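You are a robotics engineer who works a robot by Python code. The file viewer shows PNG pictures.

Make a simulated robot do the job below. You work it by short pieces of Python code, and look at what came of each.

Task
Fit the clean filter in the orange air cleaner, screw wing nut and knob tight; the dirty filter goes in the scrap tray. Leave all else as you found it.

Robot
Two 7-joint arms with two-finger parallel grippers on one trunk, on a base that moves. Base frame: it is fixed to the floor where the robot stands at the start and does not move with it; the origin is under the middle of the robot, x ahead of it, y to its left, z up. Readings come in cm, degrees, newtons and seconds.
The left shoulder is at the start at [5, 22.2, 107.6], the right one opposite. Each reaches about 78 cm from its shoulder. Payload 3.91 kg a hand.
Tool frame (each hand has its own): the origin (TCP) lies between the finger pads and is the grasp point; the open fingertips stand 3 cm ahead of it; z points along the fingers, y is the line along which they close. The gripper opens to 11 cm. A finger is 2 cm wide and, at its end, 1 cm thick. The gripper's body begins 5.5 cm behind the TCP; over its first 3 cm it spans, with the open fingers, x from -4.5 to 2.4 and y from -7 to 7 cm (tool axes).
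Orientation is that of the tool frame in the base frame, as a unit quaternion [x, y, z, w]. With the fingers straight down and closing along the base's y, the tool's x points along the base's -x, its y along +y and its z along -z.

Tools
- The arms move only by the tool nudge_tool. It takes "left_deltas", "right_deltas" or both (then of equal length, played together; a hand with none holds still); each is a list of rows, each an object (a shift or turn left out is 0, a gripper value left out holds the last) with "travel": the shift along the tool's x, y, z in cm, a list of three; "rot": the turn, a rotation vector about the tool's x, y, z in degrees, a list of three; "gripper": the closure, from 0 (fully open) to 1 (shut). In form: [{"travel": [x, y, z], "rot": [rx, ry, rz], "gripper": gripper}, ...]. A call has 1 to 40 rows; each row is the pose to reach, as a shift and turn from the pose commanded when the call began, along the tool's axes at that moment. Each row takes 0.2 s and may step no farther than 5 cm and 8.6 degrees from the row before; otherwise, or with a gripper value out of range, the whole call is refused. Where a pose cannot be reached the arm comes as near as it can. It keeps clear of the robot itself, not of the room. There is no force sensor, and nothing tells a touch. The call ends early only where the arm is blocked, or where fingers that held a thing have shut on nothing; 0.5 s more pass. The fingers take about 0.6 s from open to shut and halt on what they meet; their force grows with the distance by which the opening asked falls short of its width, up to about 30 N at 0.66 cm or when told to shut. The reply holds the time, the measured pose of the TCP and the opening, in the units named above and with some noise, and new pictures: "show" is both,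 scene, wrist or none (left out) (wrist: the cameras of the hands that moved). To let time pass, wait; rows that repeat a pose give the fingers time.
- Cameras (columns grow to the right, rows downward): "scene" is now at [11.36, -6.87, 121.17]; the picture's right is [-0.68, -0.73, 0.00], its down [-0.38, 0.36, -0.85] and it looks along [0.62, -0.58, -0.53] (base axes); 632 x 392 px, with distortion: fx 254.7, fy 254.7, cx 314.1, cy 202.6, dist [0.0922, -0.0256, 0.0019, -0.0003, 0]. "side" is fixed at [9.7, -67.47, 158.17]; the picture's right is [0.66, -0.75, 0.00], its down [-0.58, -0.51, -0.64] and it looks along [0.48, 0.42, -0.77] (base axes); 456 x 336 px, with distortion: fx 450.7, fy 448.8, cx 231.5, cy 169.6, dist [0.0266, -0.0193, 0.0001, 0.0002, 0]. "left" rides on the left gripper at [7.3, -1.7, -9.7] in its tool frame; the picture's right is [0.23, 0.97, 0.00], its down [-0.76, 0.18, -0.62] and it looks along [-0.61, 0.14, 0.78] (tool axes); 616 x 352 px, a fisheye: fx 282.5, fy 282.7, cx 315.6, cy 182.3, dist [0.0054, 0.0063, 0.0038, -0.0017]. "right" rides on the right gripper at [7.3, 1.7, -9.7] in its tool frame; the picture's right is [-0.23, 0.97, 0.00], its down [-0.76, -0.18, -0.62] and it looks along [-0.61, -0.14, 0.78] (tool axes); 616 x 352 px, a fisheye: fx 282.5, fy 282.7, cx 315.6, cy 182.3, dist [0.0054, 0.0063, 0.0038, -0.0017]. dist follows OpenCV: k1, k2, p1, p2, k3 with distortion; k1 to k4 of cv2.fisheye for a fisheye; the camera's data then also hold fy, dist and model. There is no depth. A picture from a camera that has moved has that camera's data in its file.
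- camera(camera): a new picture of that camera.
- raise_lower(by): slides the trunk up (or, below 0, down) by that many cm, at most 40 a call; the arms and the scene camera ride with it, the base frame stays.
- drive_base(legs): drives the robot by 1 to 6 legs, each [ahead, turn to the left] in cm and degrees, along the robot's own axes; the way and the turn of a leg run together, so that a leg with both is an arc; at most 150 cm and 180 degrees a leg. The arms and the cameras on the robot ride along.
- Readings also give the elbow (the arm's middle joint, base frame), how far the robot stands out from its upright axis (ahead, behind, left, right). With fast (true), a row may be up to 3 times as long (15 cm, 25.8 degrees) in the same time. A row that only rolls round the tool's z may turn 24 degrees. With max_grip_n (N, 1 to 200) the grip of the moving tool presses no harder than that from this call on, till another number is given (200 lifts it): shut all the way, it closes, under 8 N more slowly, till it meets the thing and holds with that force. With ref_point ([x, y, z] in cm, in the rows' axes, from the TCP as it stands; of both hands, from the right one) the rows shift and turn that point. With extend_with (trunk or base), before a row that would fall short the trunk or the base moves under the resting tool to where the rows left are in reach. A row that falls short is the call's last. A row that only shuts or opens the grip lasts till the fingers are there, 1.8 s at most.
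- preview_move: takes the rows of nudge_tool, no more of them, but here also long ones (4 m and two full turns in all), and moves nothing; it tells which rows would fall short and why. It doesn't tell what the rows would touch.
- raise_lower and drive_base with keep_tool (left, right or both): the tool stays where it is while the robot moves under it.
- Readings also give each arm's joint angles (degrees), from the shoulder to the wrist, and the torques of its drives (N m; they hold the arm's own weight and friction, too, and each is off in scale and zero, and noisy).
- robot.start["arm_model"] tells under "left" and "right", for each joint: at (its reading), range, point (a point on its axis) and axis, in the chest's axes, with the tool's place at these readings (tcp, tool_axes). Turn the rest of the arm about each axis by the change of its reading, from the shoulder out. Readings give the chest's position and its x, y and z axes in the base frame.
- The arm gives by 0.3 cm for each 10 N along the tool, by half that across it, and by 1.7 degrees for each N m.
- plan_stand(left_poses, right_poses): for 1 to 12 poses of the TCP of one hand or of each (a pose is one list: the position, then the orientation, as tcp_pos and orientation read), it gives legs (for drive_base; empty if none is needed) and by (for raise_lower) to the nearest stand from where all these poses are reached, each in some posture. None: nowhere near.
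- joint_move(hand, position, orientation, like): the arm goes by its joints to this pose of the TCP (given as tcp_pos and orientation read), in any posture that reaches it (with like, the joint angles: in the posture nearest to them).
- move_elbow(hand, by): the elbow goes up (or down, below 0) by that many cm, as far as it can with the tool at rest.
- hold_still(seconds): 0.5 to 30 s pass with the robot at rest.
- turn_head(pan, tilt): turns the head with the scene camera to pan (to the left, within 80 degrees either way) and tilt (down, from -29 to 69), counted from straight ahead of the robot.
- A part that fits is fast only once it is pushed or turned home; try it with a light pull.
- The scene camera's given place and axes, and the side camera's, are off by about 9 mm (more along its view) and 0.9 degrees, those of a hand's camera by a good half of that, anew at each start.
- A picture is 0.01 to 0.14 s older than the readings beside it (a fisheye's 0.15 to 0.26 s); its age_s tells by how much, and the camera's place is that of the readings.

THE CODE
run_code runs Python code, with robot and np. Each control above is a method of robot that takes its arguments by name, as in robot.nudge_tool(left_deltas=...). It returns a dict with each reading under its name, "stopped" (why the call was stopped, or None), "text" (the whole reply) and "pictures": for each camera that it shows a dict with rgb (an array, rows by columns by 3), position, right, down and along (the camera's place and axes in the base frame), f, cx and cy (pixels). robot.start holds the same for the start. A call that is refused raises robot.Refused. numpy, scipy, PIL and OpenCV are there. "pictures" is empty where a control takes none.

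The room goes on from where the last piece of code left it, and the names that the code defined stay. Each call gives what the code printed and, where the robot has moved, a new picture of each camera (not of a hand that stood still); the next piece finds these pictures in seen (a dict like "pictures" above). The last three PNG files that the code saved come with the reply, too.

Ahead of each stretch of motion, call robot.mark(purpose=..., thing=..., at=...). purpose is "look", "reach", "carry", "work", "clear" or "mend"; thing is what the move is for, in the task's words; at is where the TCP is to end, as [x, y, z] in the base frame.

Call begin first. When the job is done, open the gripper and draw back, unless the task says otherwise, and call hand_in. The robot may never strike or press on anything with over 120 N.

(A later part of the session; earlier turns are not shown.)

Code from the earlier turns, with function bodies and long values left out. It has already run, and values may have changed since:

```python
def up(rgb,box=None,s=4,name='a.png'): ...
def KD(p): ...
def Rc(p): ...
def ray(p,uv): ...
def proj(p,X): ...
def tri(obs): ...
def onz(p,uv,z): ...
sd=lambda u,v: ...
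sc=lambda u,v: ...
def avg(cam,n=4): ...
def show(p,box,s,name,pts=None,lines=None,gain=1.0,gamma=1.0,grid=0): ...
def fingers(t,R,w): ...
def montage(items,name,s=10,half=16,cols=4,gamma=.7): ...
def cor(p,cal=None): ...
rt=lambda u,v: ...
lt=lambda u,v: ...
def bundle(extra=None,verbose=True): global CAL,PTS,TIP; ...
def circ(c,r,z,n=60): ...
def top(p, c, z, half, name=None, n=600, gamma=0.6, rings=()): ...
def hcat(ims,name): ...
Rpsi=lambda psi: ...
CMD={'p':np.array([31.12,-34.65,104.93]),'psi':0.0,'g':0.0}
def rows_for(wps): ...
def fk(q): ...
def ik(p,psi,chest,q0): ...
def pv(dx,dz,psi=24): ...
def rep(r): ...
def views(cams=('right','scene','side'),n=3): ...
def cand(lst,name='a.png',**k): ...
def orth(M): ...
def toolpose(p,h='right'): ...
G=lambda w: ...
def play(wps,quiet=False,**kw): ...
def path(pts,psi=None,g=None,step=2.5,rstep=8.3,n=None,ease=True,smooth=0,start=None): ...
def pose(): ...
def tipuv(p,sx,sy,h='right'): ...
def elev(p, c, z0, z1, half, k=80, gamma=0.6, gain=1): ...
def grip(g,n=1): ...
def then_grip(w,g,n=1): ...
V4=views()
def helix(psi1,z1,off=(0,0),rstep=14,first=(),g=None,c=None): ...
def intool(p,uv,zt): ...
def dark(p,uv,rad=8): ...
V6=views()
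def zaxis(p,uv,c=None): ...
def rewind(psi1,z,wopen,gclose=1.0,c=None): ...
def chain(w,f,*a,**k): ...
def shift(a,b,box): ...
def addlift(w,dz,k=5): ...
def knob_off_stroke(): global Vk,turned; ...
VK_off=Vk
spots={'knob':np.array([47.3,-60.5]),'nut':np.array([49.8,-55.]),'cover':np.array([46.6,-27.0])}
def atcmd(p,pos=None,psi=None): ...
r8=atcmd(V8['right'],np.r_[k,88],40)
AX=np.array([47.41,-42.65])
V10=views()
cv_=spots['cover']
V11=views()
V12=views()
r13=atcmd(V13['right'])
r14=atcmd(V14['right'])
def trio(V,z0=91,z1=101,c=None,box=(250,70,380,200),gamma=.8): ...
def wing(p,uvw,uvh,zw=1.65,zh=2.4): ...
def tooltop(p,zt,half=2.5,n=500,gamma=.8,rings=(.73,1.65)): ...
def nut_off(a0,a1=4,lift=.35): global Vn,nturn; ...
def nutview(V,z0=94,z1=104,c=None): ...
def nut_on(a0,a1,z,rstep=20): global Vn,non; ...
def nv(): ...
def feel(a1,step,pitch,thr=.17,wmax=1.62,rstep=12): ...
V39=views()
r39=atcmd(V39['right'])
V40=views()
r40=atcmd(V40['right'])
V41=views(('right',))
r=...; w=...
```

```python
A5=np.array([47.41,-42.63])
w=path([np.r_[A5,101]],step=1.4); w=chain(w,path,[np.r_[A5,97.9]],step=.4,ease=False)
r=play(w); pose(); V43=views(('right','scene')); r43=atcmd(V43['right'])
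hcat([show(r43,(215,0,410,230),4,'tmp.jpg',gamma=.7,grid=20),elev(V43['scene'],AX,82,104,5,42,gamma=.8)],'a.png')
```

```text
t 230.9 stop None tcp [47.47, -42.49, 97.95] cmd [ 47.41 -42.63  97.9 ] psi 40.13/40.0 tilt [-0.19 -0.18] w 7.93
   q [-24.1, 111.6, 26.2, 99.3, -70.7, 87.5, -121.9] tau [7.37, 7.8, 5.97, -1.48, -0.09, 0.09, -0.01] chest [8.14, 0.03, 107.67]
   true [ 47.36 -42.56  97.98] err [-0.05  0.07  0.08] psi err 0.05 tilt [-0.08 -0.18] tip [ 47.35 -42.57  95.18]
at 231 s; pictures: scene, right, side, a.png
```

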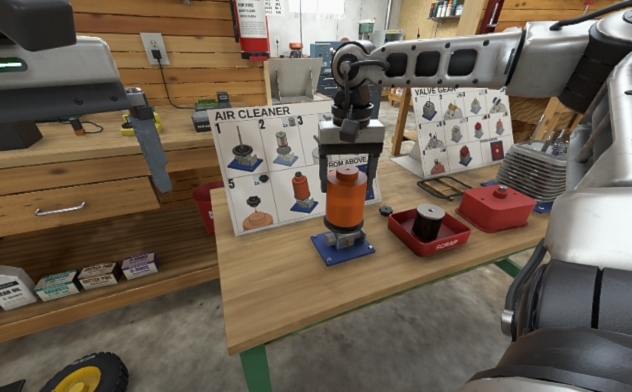

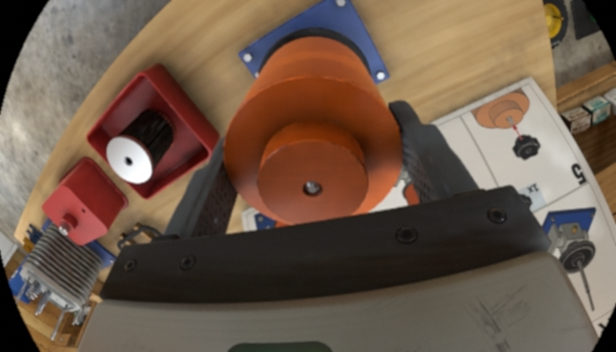

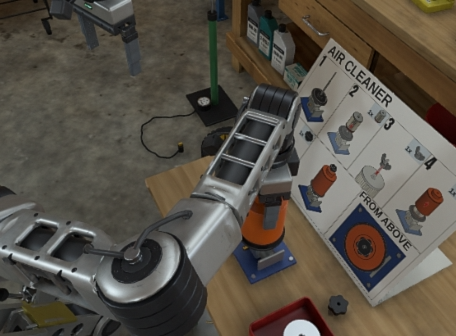

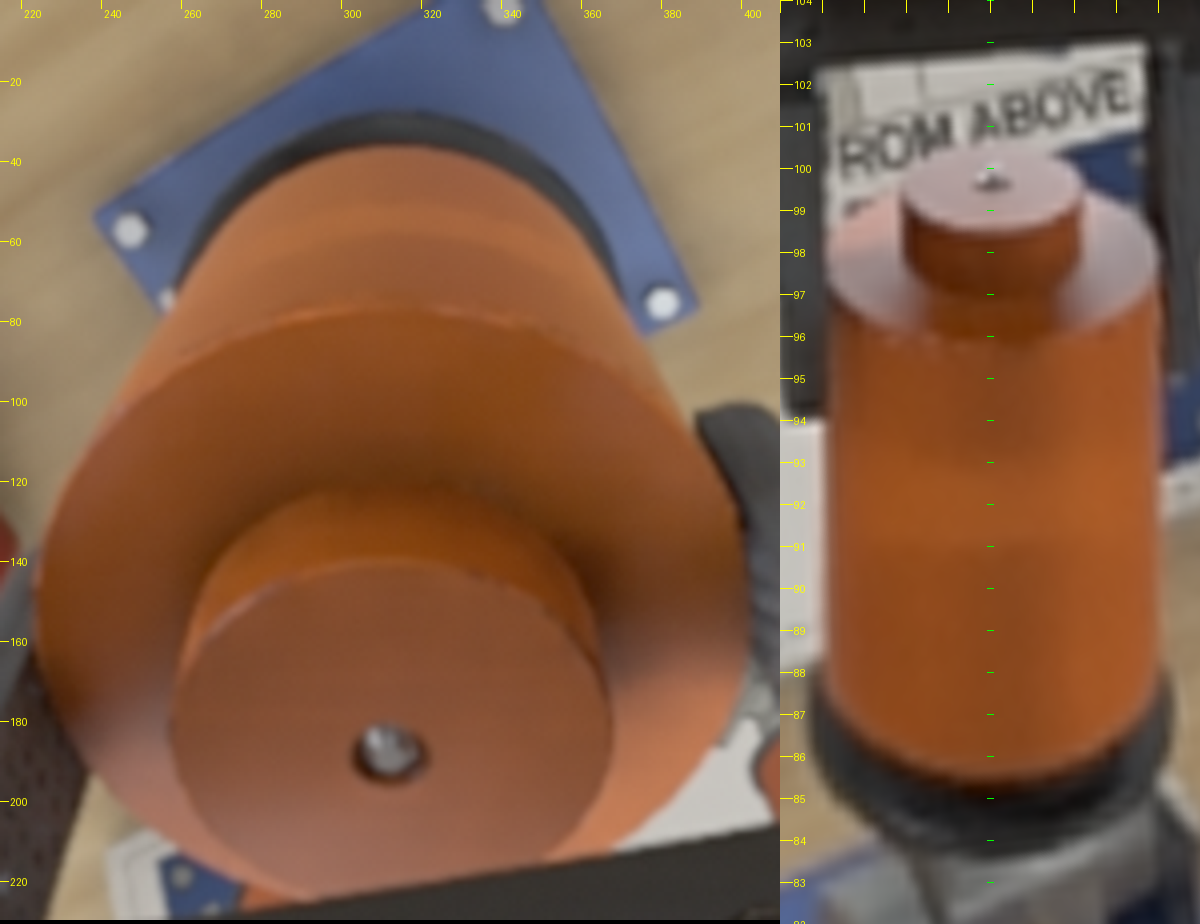

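```python
A6=np.array([47.39,-42.61])
r=play(path([np.r_[A6,96.45]],step=.3,ease=False)); pose(); V44=views(('right','scene')); r44=atcmd(V44['right'])
hcat([show(V10['right'],(235,10,390,230),3,'tmp.jpg',gamma=.7,grid=20),show(r44,(235,10,390,230),3,'tmp.jpg',gamma=.7,grid=20),elev(V10['scene'],AX,82,102,5,36,gamma=.8),elev(V44['scene'],AX,82,102,5,36,gamma=.8)],'a.png')
```

```text
t 232.1 stop None tcp [47.35, -42.58, 96.86] cmd [ 47.39 -42.61  96.45] psi 39.99/40.0 tilt [ 0.03 -0.25] w 7.93
   q [-24.8, 110.9, 25.5, 100.0, -71.6, 86.1, -121.7] tau [4.71, 6.7, 3.6, -0.88, 0.24, -0.01, -0.08] chest [8.07, 0.08, 107.55]
   true [ 47.24 -42.57  96.99] err [-0.15  0.04  0.54] psi err -0.06 tilt [ 0.01 -0.27] tip [ 47.24 -42.59  94.19]
at 232 s; pictures: scene, right, side, a.png
```

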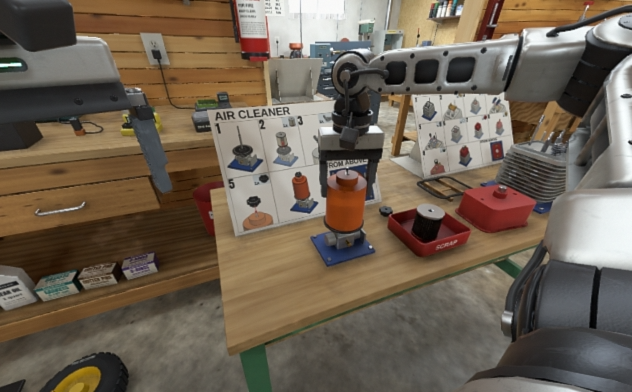

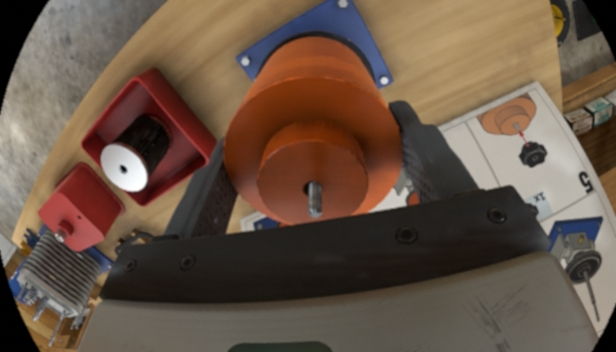

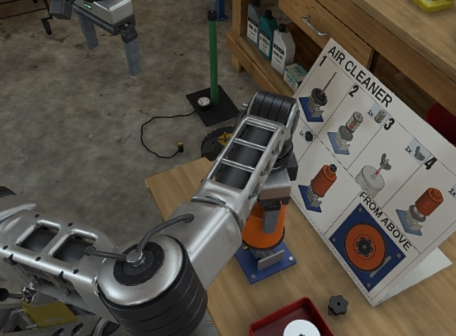

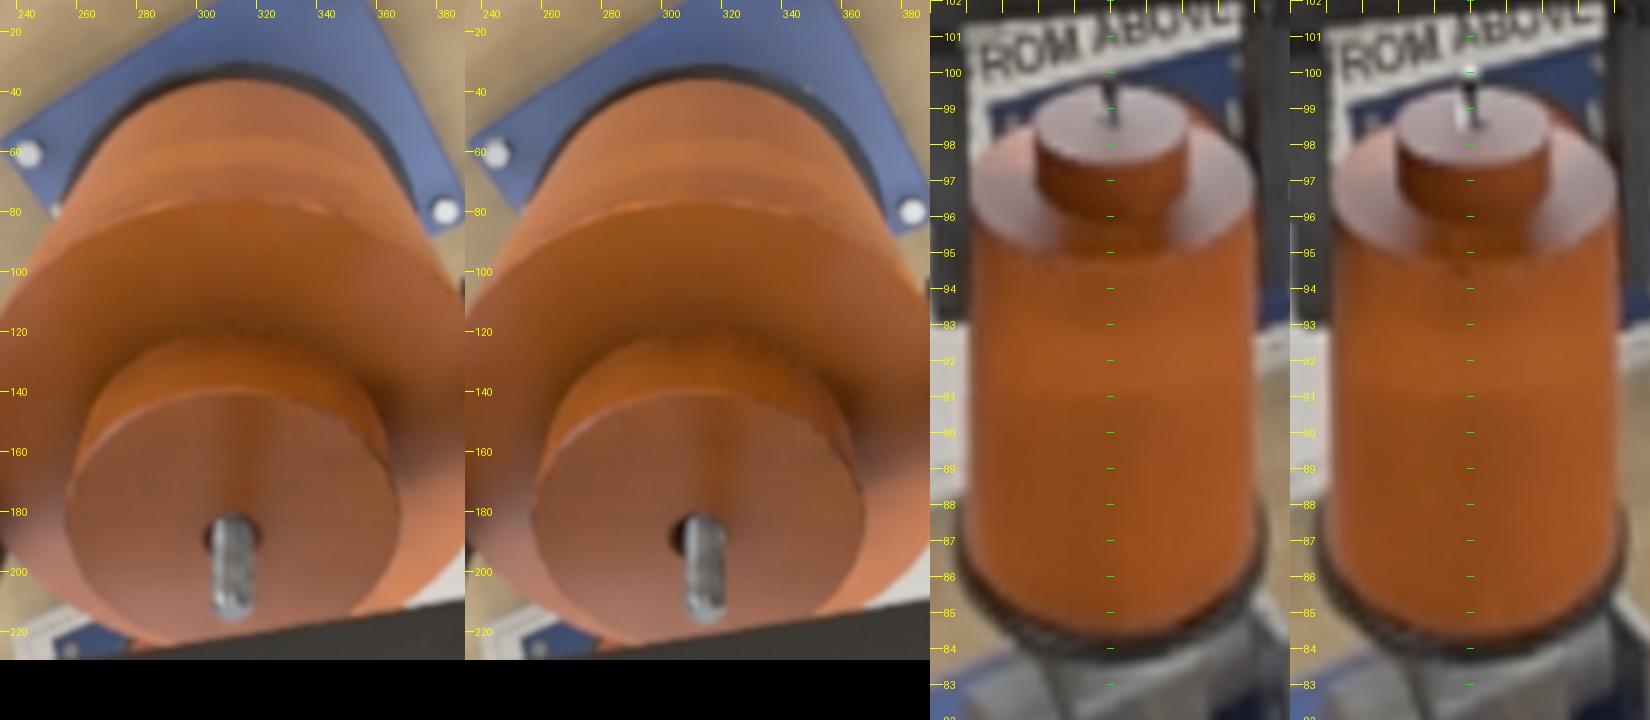

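```python
k=spots['knob']; A7=A6+[.06,.04]
robot.mark(purpose='clear',thing='orange air cleaner cover',at=[AX[0],AX[1],102])
w=[(np.r_[A7,96.72],40,None),(np.r_[A7,96.72],40,G(8.0)),(np.r_[A7,96.72],40,G(9.6))]; w=chain(w,path,[np.r_[AX,102]],step=2)
r=play(w); V45=views(('right',))
robot.mark(purpose='reach',thing='knob',at=[k[0],k[1],83.6])
w=path([np.r_[AX,106.5],[k[0],k[1]+.5,106],np.r_[k,88]],smooth=4,step=2.8)
w=[(p,a,G(4.8) if p[1]<-50 else None) for p,a,g in w]
r=play(w); pose(); V46=views(); r46=atcmd(V46['right'])
print(dark(r8,(313,110)),dark(r46,(313,110)),onz(cor(r46),dark(r46,(313,110)),82.1))
hcat([show(V45['right'],(235,10,390,190),4,'tmp.jpg',gamma=.8,grid=20),show(r46,(235,10,390,190),4,'tmp.jpg',gamma=.7,grid=20)],'a.png')
```

```text
t 234.0 stop None tcp [47.26, -42.63, 102.14] cmd [ 47.41 -42.65 102.  ] psi 39.99/40.0 tilt [-0.08 -0.22] w 9.55
   q [-20.6, 114.2, 27.6, 96.3, -67.2, 92.5, -123.3] tau [6.83, 8.64, 5.48, -2.2, 0.02, 0.12, -0.07] chest [8.09, 0.06, 107.53]
t 237.7 stop None tcp [47.2, -60.57, 88.23] cmd [ 47.3 -60.5  88. ] psi 39.99/40.0 tilt [-0.03  0.25] w 4.8
   q [-44.1, 107.1, 24.3, 65.4, -69.5, 76.7, -157.4] tau [7.59, 9.03, 4.89, -1.73, -0.1, 0.15, -0.04] chest [8.09, 0.06, 107.52]
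   true [ 47.21 -60.43  88.24] err [-0.09  0.07  0.24] psi err 0.00 tilt [-0.11  0.09] tip [ 47.2  -60.42  85.44]
[313.07 110.01] [311.97 109.19] [ 47.17 -60.5   82.1 ]
at 238 s; pictures: scene, right, side, a.png
```

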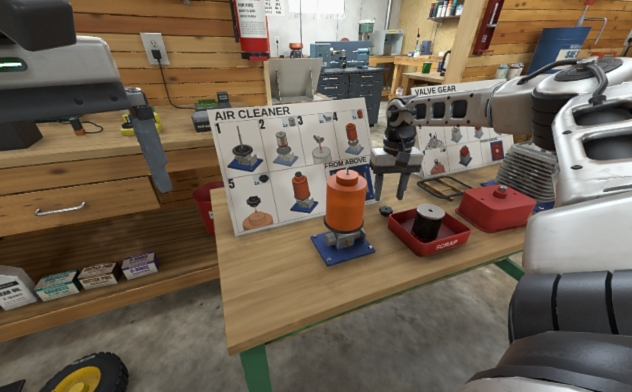

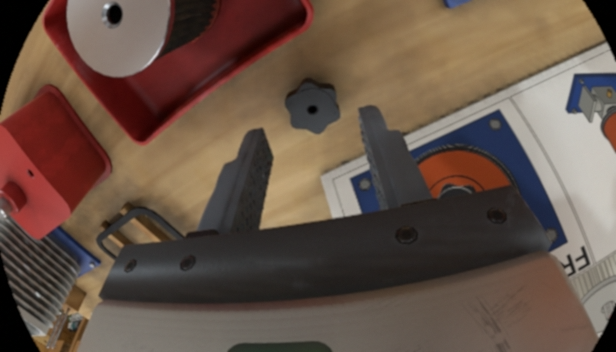

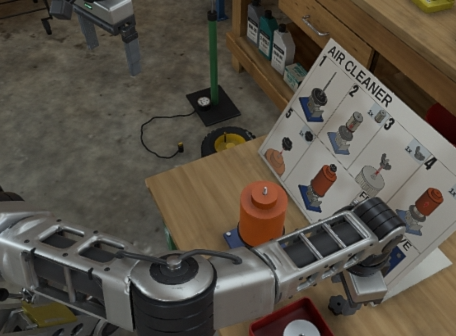

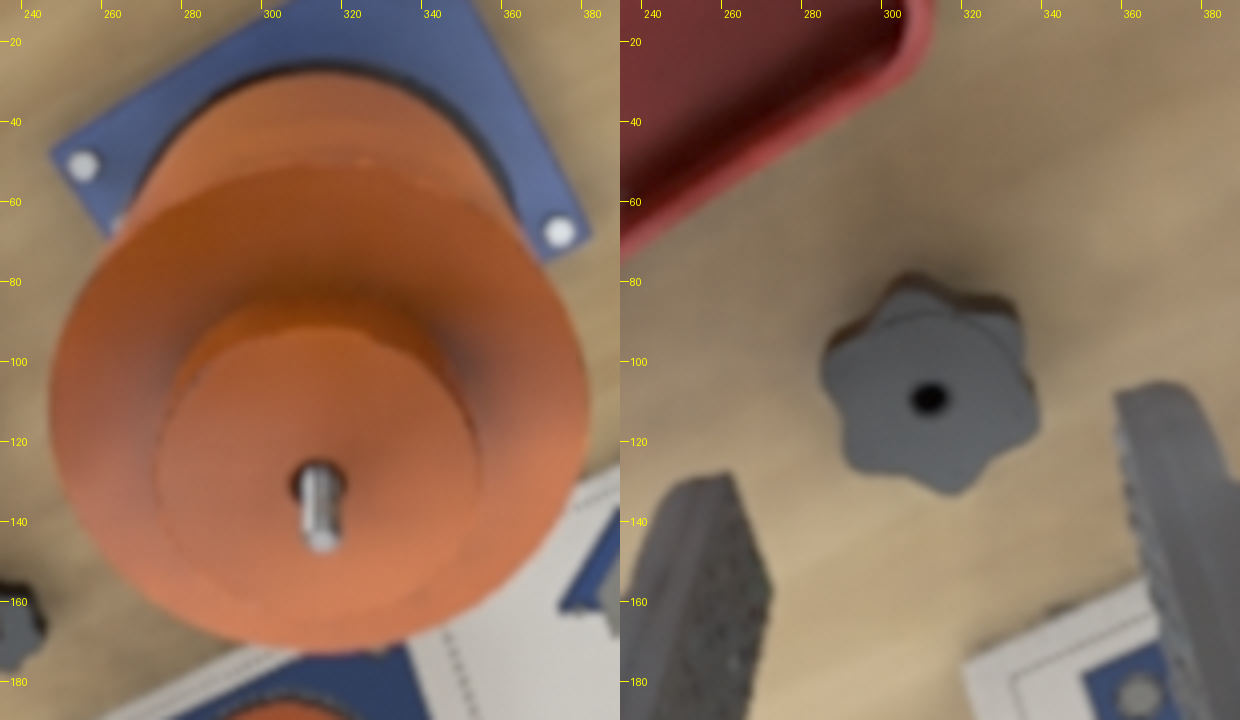

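```python
k2=k+[-.04,0]
w=path([np.r_[k2,83.6]],step=1.1); w=then_grip(w,G(4.8)); w=then_grip(w,1.0)
r=play(w); V47=views(('right',)); print(dark(V47['right'],(313,147)))
if 3.2<r['right_grip_width']<3.6:
    robot.mark(purpose='carry',thing='knob',at=[AX[0],AX[1],102.5])
    w=path([np.r_[k2,106.8],np.r_[AX,106.8],np.r_[AX,104.5]],smooth=4,step=2.5)
    w=[(p,40-19*np.clip((p[1]+58)/14,0,1),None) for p,a,g in w]; w=then_grip(w,None)
    r=play(w); pose(); V48=views(); r48=atcmd(V48['right']); print(dark(V48['right'],(313,147)))
    rk=atcmd(VK_off['right'],[47.4,-42.62,102.97],21)
    hcat([top(p,AX,98.5,3,n=500,rings=(2.15,),gamma=.8) for p in (atcmd(V6['right'],[47.4,-42.62,102.25],21),rk,r48)],'a.png')
    hcat([elev(V48[c],AX,95,105,3.5,80,gamma=.7) for c in('scene','side')]+[elev(VK_off['scene'],AX,95,105,3.5,80,gamma=.7)],'b.png')
```

```text
t 240.0 stop None tcp [47.37, -60.39, 83.7] cmd [ 47.26 -60.5   83.6 ] psi 39.99/40.0 tilt [-0.07  0.15] w 3.4
   q [-52.4, 108.0, 24.3, 64.8, -66.1, 69.2, -158.3] tau [7.51, 7.63, 4.5, -2.0, -0.04, 0.09, -0.02] chest [8.09, 0.06, 107.52]
[312.53 144.62]
t 244.1 stop None tcp [47.5, -42.54, 104.68] cmd [ 47.41 -42.65 104.5 ] psi 20.98/21.0 tilt [-0.25 -0.07] w 3.4
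   q [-20.5, 115.9, 30.4, 93.2, -65.3, 96.0, -143.3] tau [6.98, 8.17, 5.45, -2.15, -0.11, 0.07, -0.02] chest [8.22, -0.08, 107.52]
   true [ 47.4  -42.66 104.79] err [-0.01 -0.01  0.29] psi err -0.01 tilt [-0.31 -0.1 ] tip [ 47.39 -42.66 101.99]
[312.68 144.39]
at 244 s; pictures: scene, right, side, a.png, b.png
```

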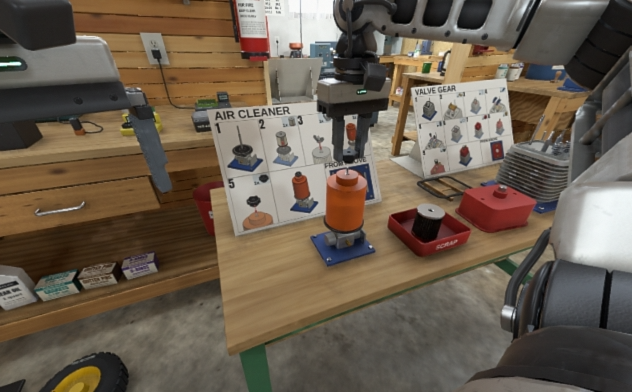

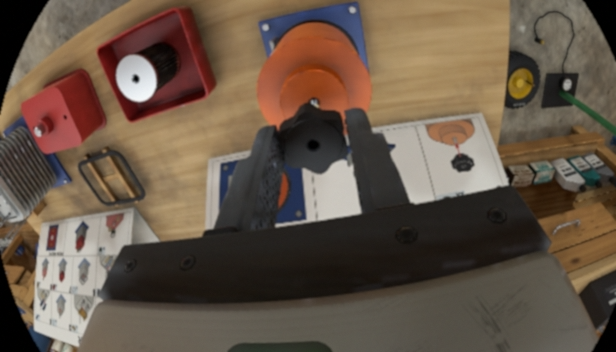

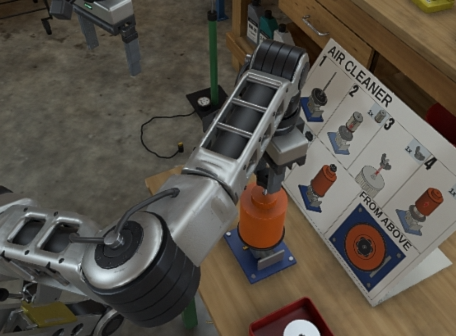

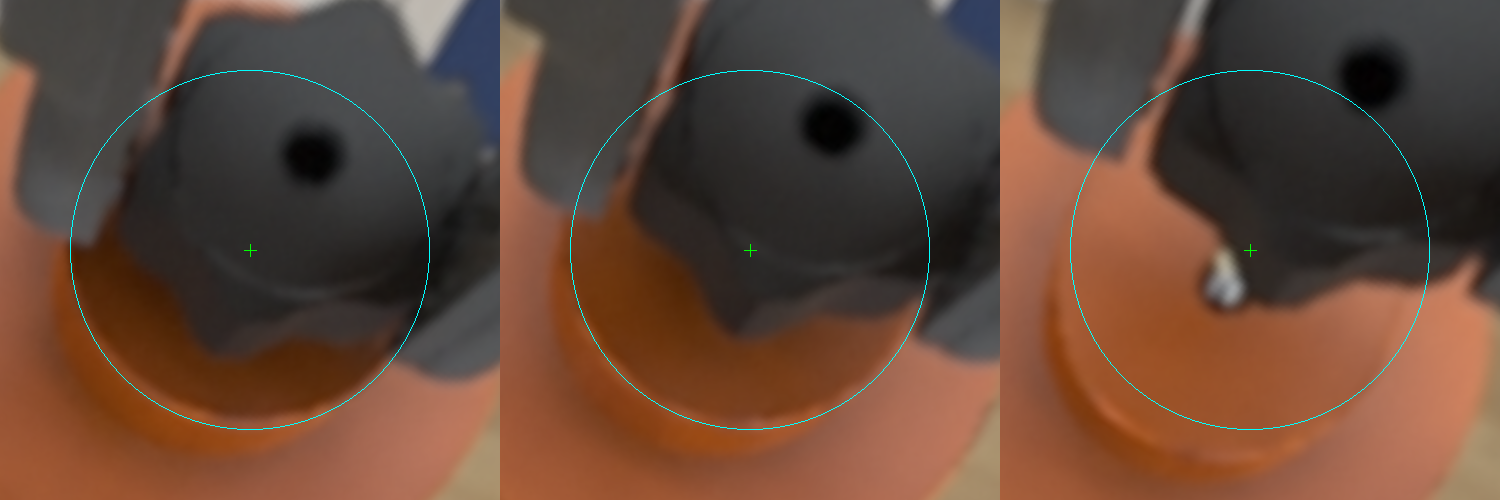

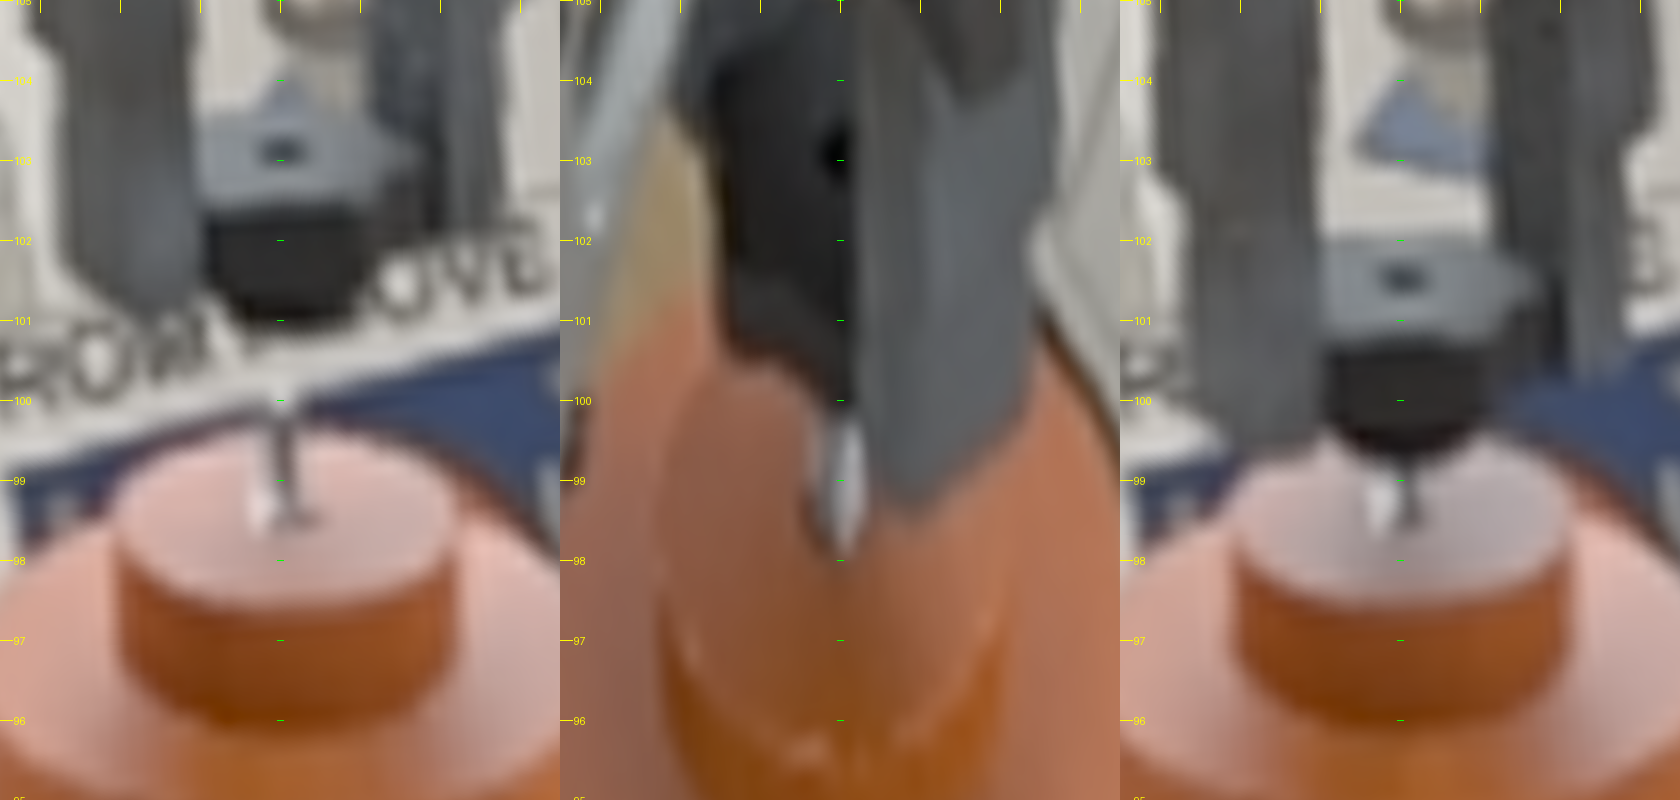

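```python
V49=views(); r49=atcmd(V49['right']); pose()
print(shift(r48,r49,(270,30,360,95)),dark(r49,(313,147)),r49['age_s'])
print('V45 hole',onz(cor(atcmd(V45['right'],np.r_[AX,102],40)),(314,131.5),98.5))
hcat([top(r49,AX,98.5,3,n=600,rings=(2.15,.37),gamma=.8),top(V49['side'],AX,103.05,3,n=600,rings=(1.75,.3),gamma=.5)],'a.png')
hcat([elev(V[c],AX,95,105,3.,80,gamma=.55) for V,c in((V49,'scene'),(V49,'side'),(V46,'side'))],'b.png')
```

```text
true [ 47.4  -42.66 104.79] err [-0.01 -0.01  0.29] psi err -0.01 tilt [-0.31 -0.1 ] tip [ 47.39 -42.66 101.99]
(array([0., 0.]), 0.999) [312.69 144.4 ] 0.215
V45 hole [ 47.56 -42.79  98.5 ]
at 244 s; pictures: a.png, b.png
```

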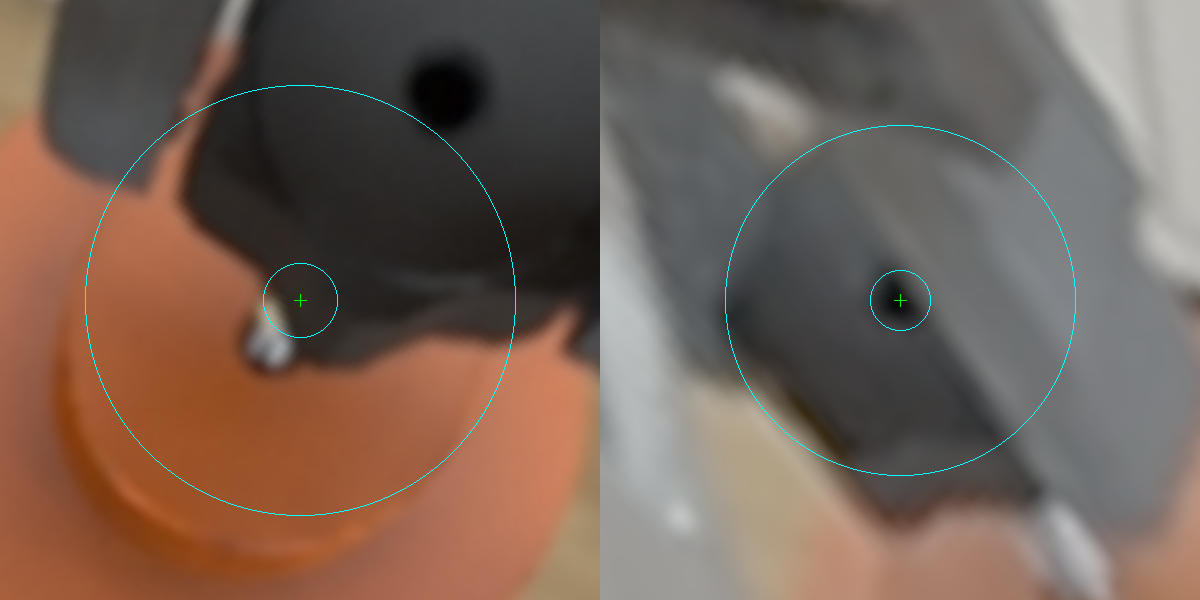

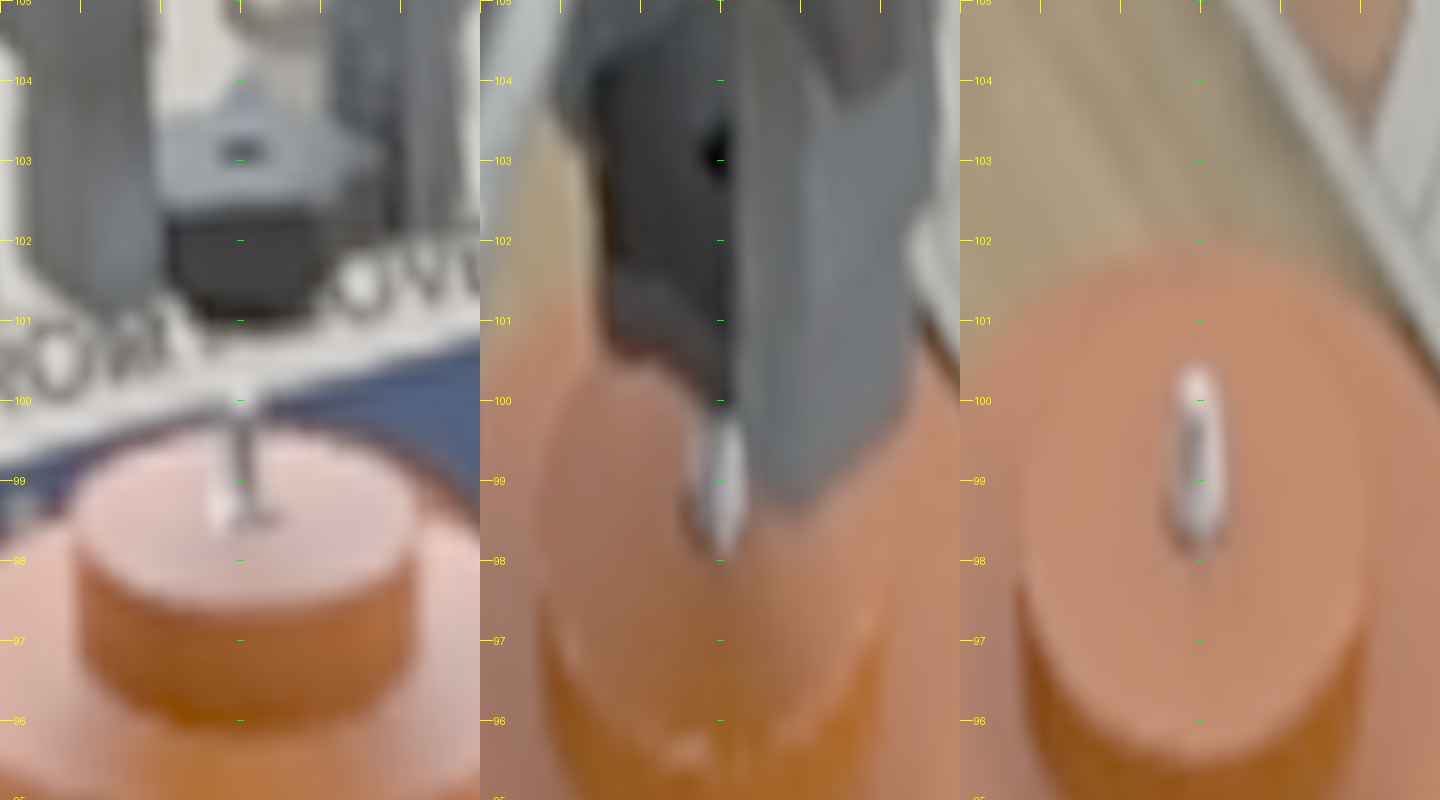

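```python
A8=np.array([47.40,-42.60])
w=path([np.r_[A8,103.1]],step=.3,ease=False)
r=play(w); t,_,_=pose(); V50=views(('right','scene')); print(dark(V50['right'],(313,147)))
if (t[2]+r['right_tcp_pos'][2])/2<103.42:
    r=play(path([np.r_[A8,102.3]],step=.27,ease=False)); pose()
V51=views(); print(dark(V51['right'],(313,147)))
hcat([show(V51['right'],(250,60,380,200),5,'tmp.jpg',gamma=.6,grid=20)]+[elev(V[c],AX,95,104,3.,78,gamma=.6) for V,c in((V50,'scene'),(V51,'scene'))],'a.png')
```

```text
t 245.5 stop None tcp [47.41, -42.51, 103.2] cmd [ 47.4 -42.6 103.1] psi 21.09/21.0 tilt [-0.11  0.02] w 3.4
   q [-22.5, 113.9, 31.6, 94.8, -67.4, 95.1, -142.3] tau [7.27, 8.79, 5.11, -2.35, 0.05, 0.04, -0.09] chest [8.03, 0.02, 107.76]
   true [ 47.4  -42.67 103.21] err [-0.   -0.07  0.11] psi err 0.02 tilt [-0.21 -0.1 ] tip [ 47.39 -42.68 100.41]
[312.59 144.37]
t 246.3 stop None tcp [47.39, -42.64, 102.51] cmd [ 47.4 -42.6 102.3] psi 21.09/21.0 tilt [0. 0.] w 3.4
   q [-22.7, 113.3, 31.2, 95.6, -68.0, 94.2, -142.0] tau [5.53, 7.54, 4.66, -1.95, 0.12, 0.07, -0.09] chest [8.01, 0.04, 107.76]
   true [ 47.4  -42.46 102.64] err [0.   0.14 0.34] psi err -0.05 tilt [ 0.06 -0.08] tip [ 47.4  -42.46  99.84]
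[312.64 144.38]
at 246 s; pictures: scene, right, side, a.png
```

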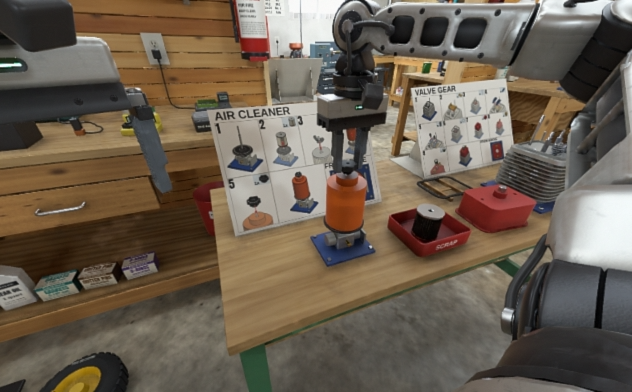

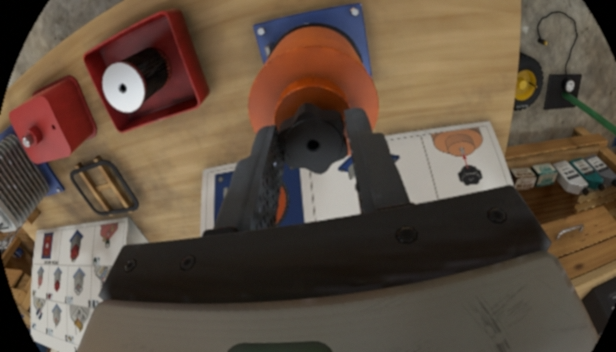

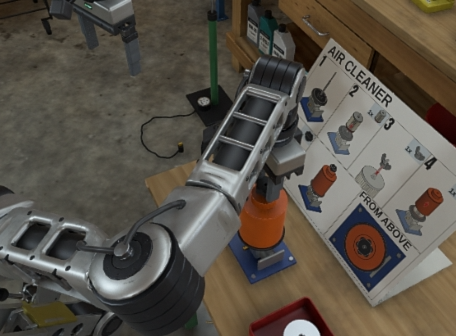

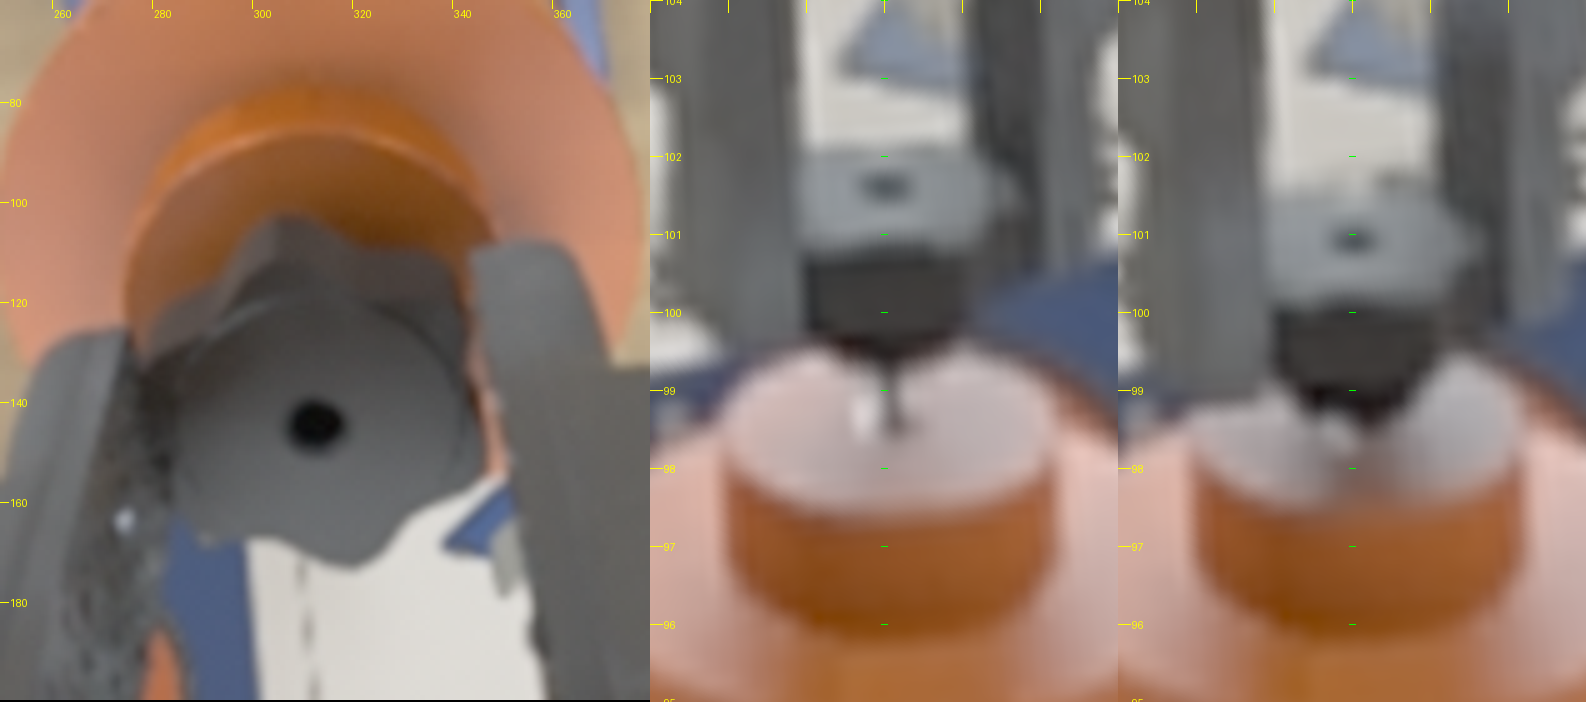

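```python
robot.mark(purpose='work',thing='knob',at=[AX[0],AX[1],102.1])
r=play(helix(321,102.2,off=(.04,0),first=(2,6,12,20),rstep=16)); pose(); V52=views(); kon=300
r=play([(CMD['p']+[0,0,.3],321,None),(CMD['p']+[0,0,.55],321,None),(CMD['p']+[0,0,.55],321,None)]); pose(); V53=views()
for V in (V4,V52,V53):
    uv=dark(V['side'],(265,185),4); print(zaxis(V['side'],uv),dark(V['right'],(313,146)))
hcat([show(V53['right'],(250,60,380,200),5,'tmp.jpg',gamma=.6,grid=20)]+[elev(V[c],AX,95,104,3.,78,gamma=.6) for V,c in((V52,'side'),(V53,'side'))],'a.png')
```

```text
t 251.3 stop None tcp [47.42, -42.64, 102.49] cmd [ 47.44 -42.62 102.2 ] psi 320.95/321.0 tilt [-0.07 -0.15] w 3.4
   q [-11.8, 135.0, 0.5, 95.6, -46.1, 74.6, 145.3] tau [5.8, 6.38, 3.14, -2.86, -0.28, 0.04, 0.05] chest [8.0, 0.04, 107.74]
   true [ 47.26 -42.52 102.58] err [-0.18  0.1   0.38] psi err 0.02 tilt [ 0.12 -0.11] tip [ 47.27 -42.53  99.78]
t 252.0 stop None tcp [47.42, -42.64, 102.49] cmd [ 47.44 -42.62 102.75] psi 320.99/321.0 tilt [-0.11 -0.04] w 3.4
   q [-11.7, 135.1, 0.4, 95.7, -46.0, 74.7, 145.3] tau [9.07, 9.09, 4.99, -4.84, -0.28, 0.23, -0.01] chest [8.06, -0.0, 107.72]
   true [ 47.27 -42.52 102.57] err [-0.17  0.1  -0.18] psi err -0.00 tilt [ 0.06 -0.07] tip [ 47.27 -42.52  99.77]
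[ 47.41 -42.64 100.57] [313.25 146.92]
[ 47.4  -42.64 100.9 ] [312.7  144.15]
[ 47.4  -42.64 100.89] [312.85 144.18]
at 252 s; pictures: scene, right, side, a.png
```

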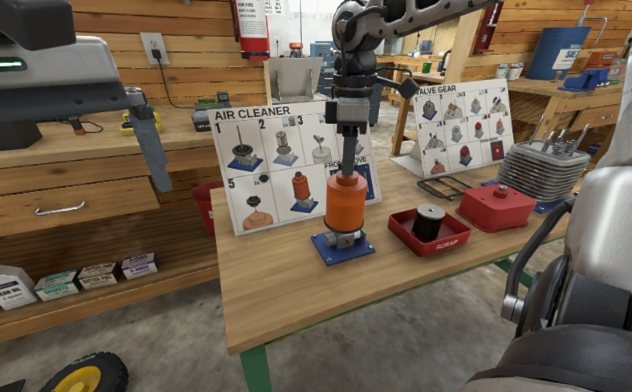

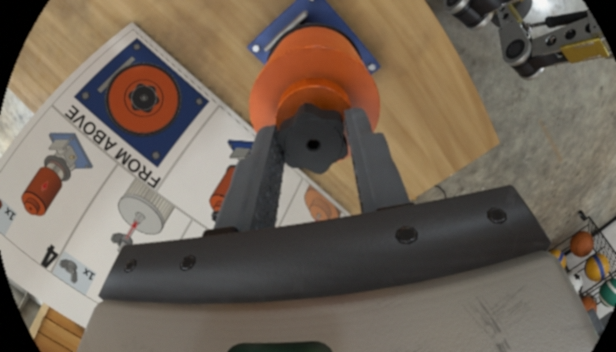

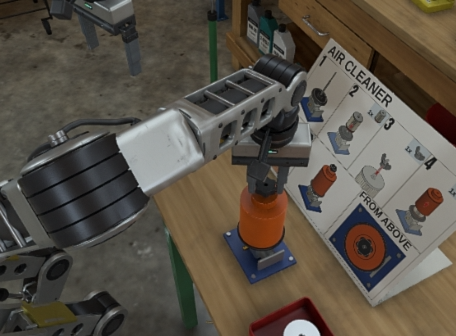

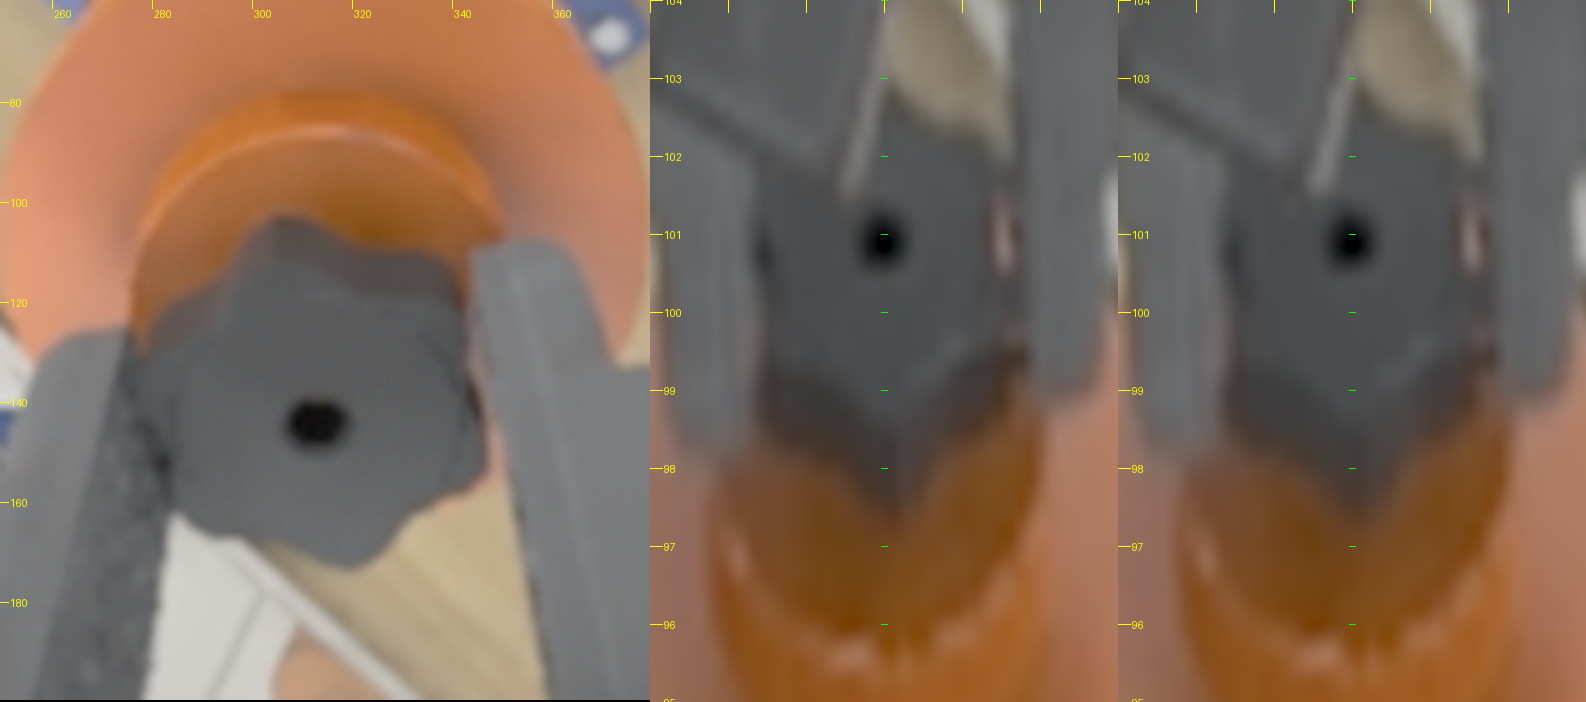

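```python
def knob_on(z,a1=321):
    global kon,Vk
    w=rewind(21,z,4.5); w=chain(w,helix,a1,z-(a1-21)/3300,rstep=20)
    r=play(w); kon+=a1-21; Vk=views(('right','side'))
    print('on',kon,zaxis(Vk['side'],dark(Vk['side'],(265,185),4)),dark(Vk['right'],(313,146))); return r
r=knob_on(102.27)
if r['stopped'] is None and r['right_joint torques'][6]<.15: r=knob_on(102.19)
hcat([show(Vk['right'],(250,60,380,200),5,'tmp.jpg',gamma=.6,grid=20),elev(Vk['side'],AX,95,104,3.,78,gamma=.6)],'a.png')
```

```text
t 259.9 stop None tcp [47.58, -42.58, 102.27] cmd [ 47.41 -42.65 102.18] psi 321.21/321.0 tilt [0.07 0.15] w 3.4
   q [-11.7, 134.0, 0.8, 95.9, -46.9, 74.7, 146.0] tau [6.61, 8.1, 3.07, -3.59, -0.35, 0.42, 0.02] chest [8.04, 0.05, 107.8]
on 600 [ 47.41 -42.65 100.81] [312.84 145.26]
t 267.8 stop None tcp [47.45, -42.57, 102.3] cmd [ 47.41 -42.65 102.1 ] psi 321.36/321.0 tilt [0.03 0.25] w 3.4
   q [-12.0, 133.1, 1.9, 95.8, -47.9, 75.4, 146.8] tau [5.5, 7.52, 3.58, -3.04, 0.02, 0.23, 0.02] chest [8.01, 0.04, 107.78]
on 900 [ 47.41 -42.64 100.71] [312.83 144.98]
at 268 s; pictures: scene, side, a.png
```

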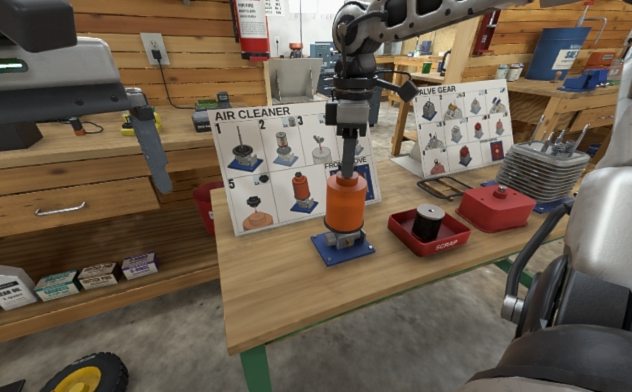

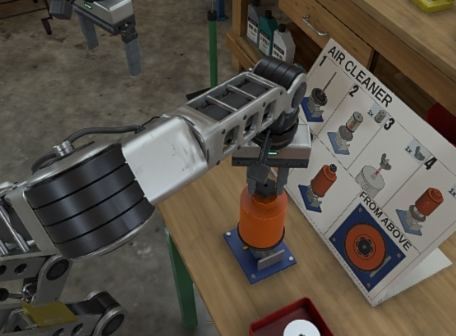

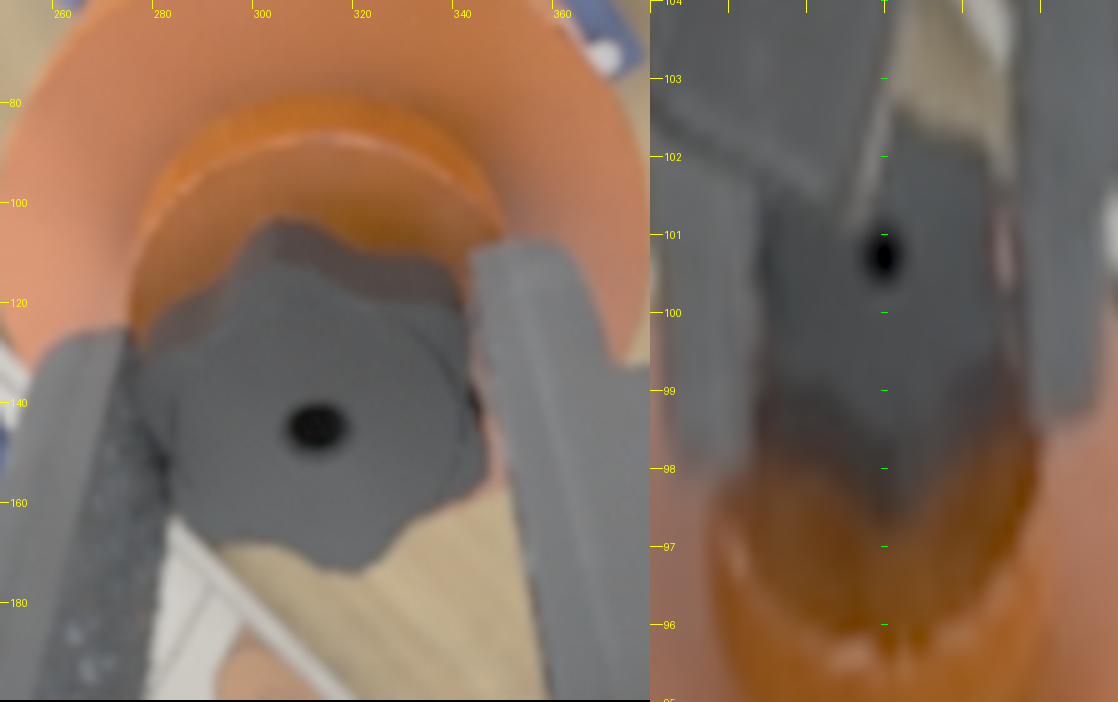

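```python
r=knob_on(102.05,291)
hit=r['right_joint torques'][6]>.15
if not hit:
    a=CMD['psi']; hit=feel(321,30,.1,thr=.15,wmax=3.6); kon+=CMD['psi']-a
if not hit:
    play(rewind(21,101.95,4.5)); hit=feel(321,30,.1,thr=.15,wmax=3.6); kon+=CMD['psi']-21
print(hit,kon); Vk=views(); 
def kv(): hcat([show(Vk['right'],(250,60,380,200),5,'tmp.jpg',gamma=.6,grid=20),tooltop(Vk['right'],1.5,gamma=.6,rings=(1.75,)),elev(Vk['scene'],AX,95,104,3.,78,gamma=.6)],'a.png')
kv()
```

```text
t 275.4 stop None tcp [47.44, -42.62, 101.92] cmd [ 47.41 -42.65 101.97] psi 291.03/291.0 tilt [0.09 0.06] w 3.4
   q [-12.8, 127.5, 7.7, 95.9, -54.0, 79.9, 120.5] tau [6.98, 8.3, 4.29, -3.06, -0.05, 0.07, 0.06] chest [8.12, 0.05, 107.56]
on 1170 [ 47.41 -42.64 100.7 ] [313.11 146.94]
psi 321 lag -0.21 tau7 0.02 w 3.40 z 101.91/101.96
t 280.7 stop None tcp [47.42, -42.58, 101.91] cmd [ 47.41 -42.65 101.95] psi 21.09/21.0 tilt [0.02 0.11] w 3.41
   q [-26.5, 110.7, 36.7, 96.0, -70.5, 96.1, -140.9] tau [7.27, 8.24, 5.16, -2.02, -0.4, 0.43, 0.02] chest [8.13, 0.07, 107.59]
psi 51 lag -0.18 tau7 0.01 w 3.41 z 101.91/101.94
psi 81 lag 0.08 tau7 0.03 w 3.41 z 101.98/101.93
psi 111 lag -0.03 tau7 -0.02 w 3.41 z 101.97/101.92
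psi 141 lag -0.10 tau7 0.02 w 3.41 z 101.97/101.92
psi 171 lag -0.17 tau7 0.04 w 3.41 z 101.96/101.91
psi 201 lag 0.02 tau7 0.04 w 3.41 z 101.95/101.90
psi 231 lag -0.18 tau7 0.03 w 3.41 z 101.95/101.89
psi 261 lag 0.08 tau7 0.11 w 3.41 z 101.94/101.88
psi 291 lag 0.48 tau7 0.34 w 3.41 z 101.94/101.87
True 1470.0
at 289 s; pictures: scene, right, side, a.png
```

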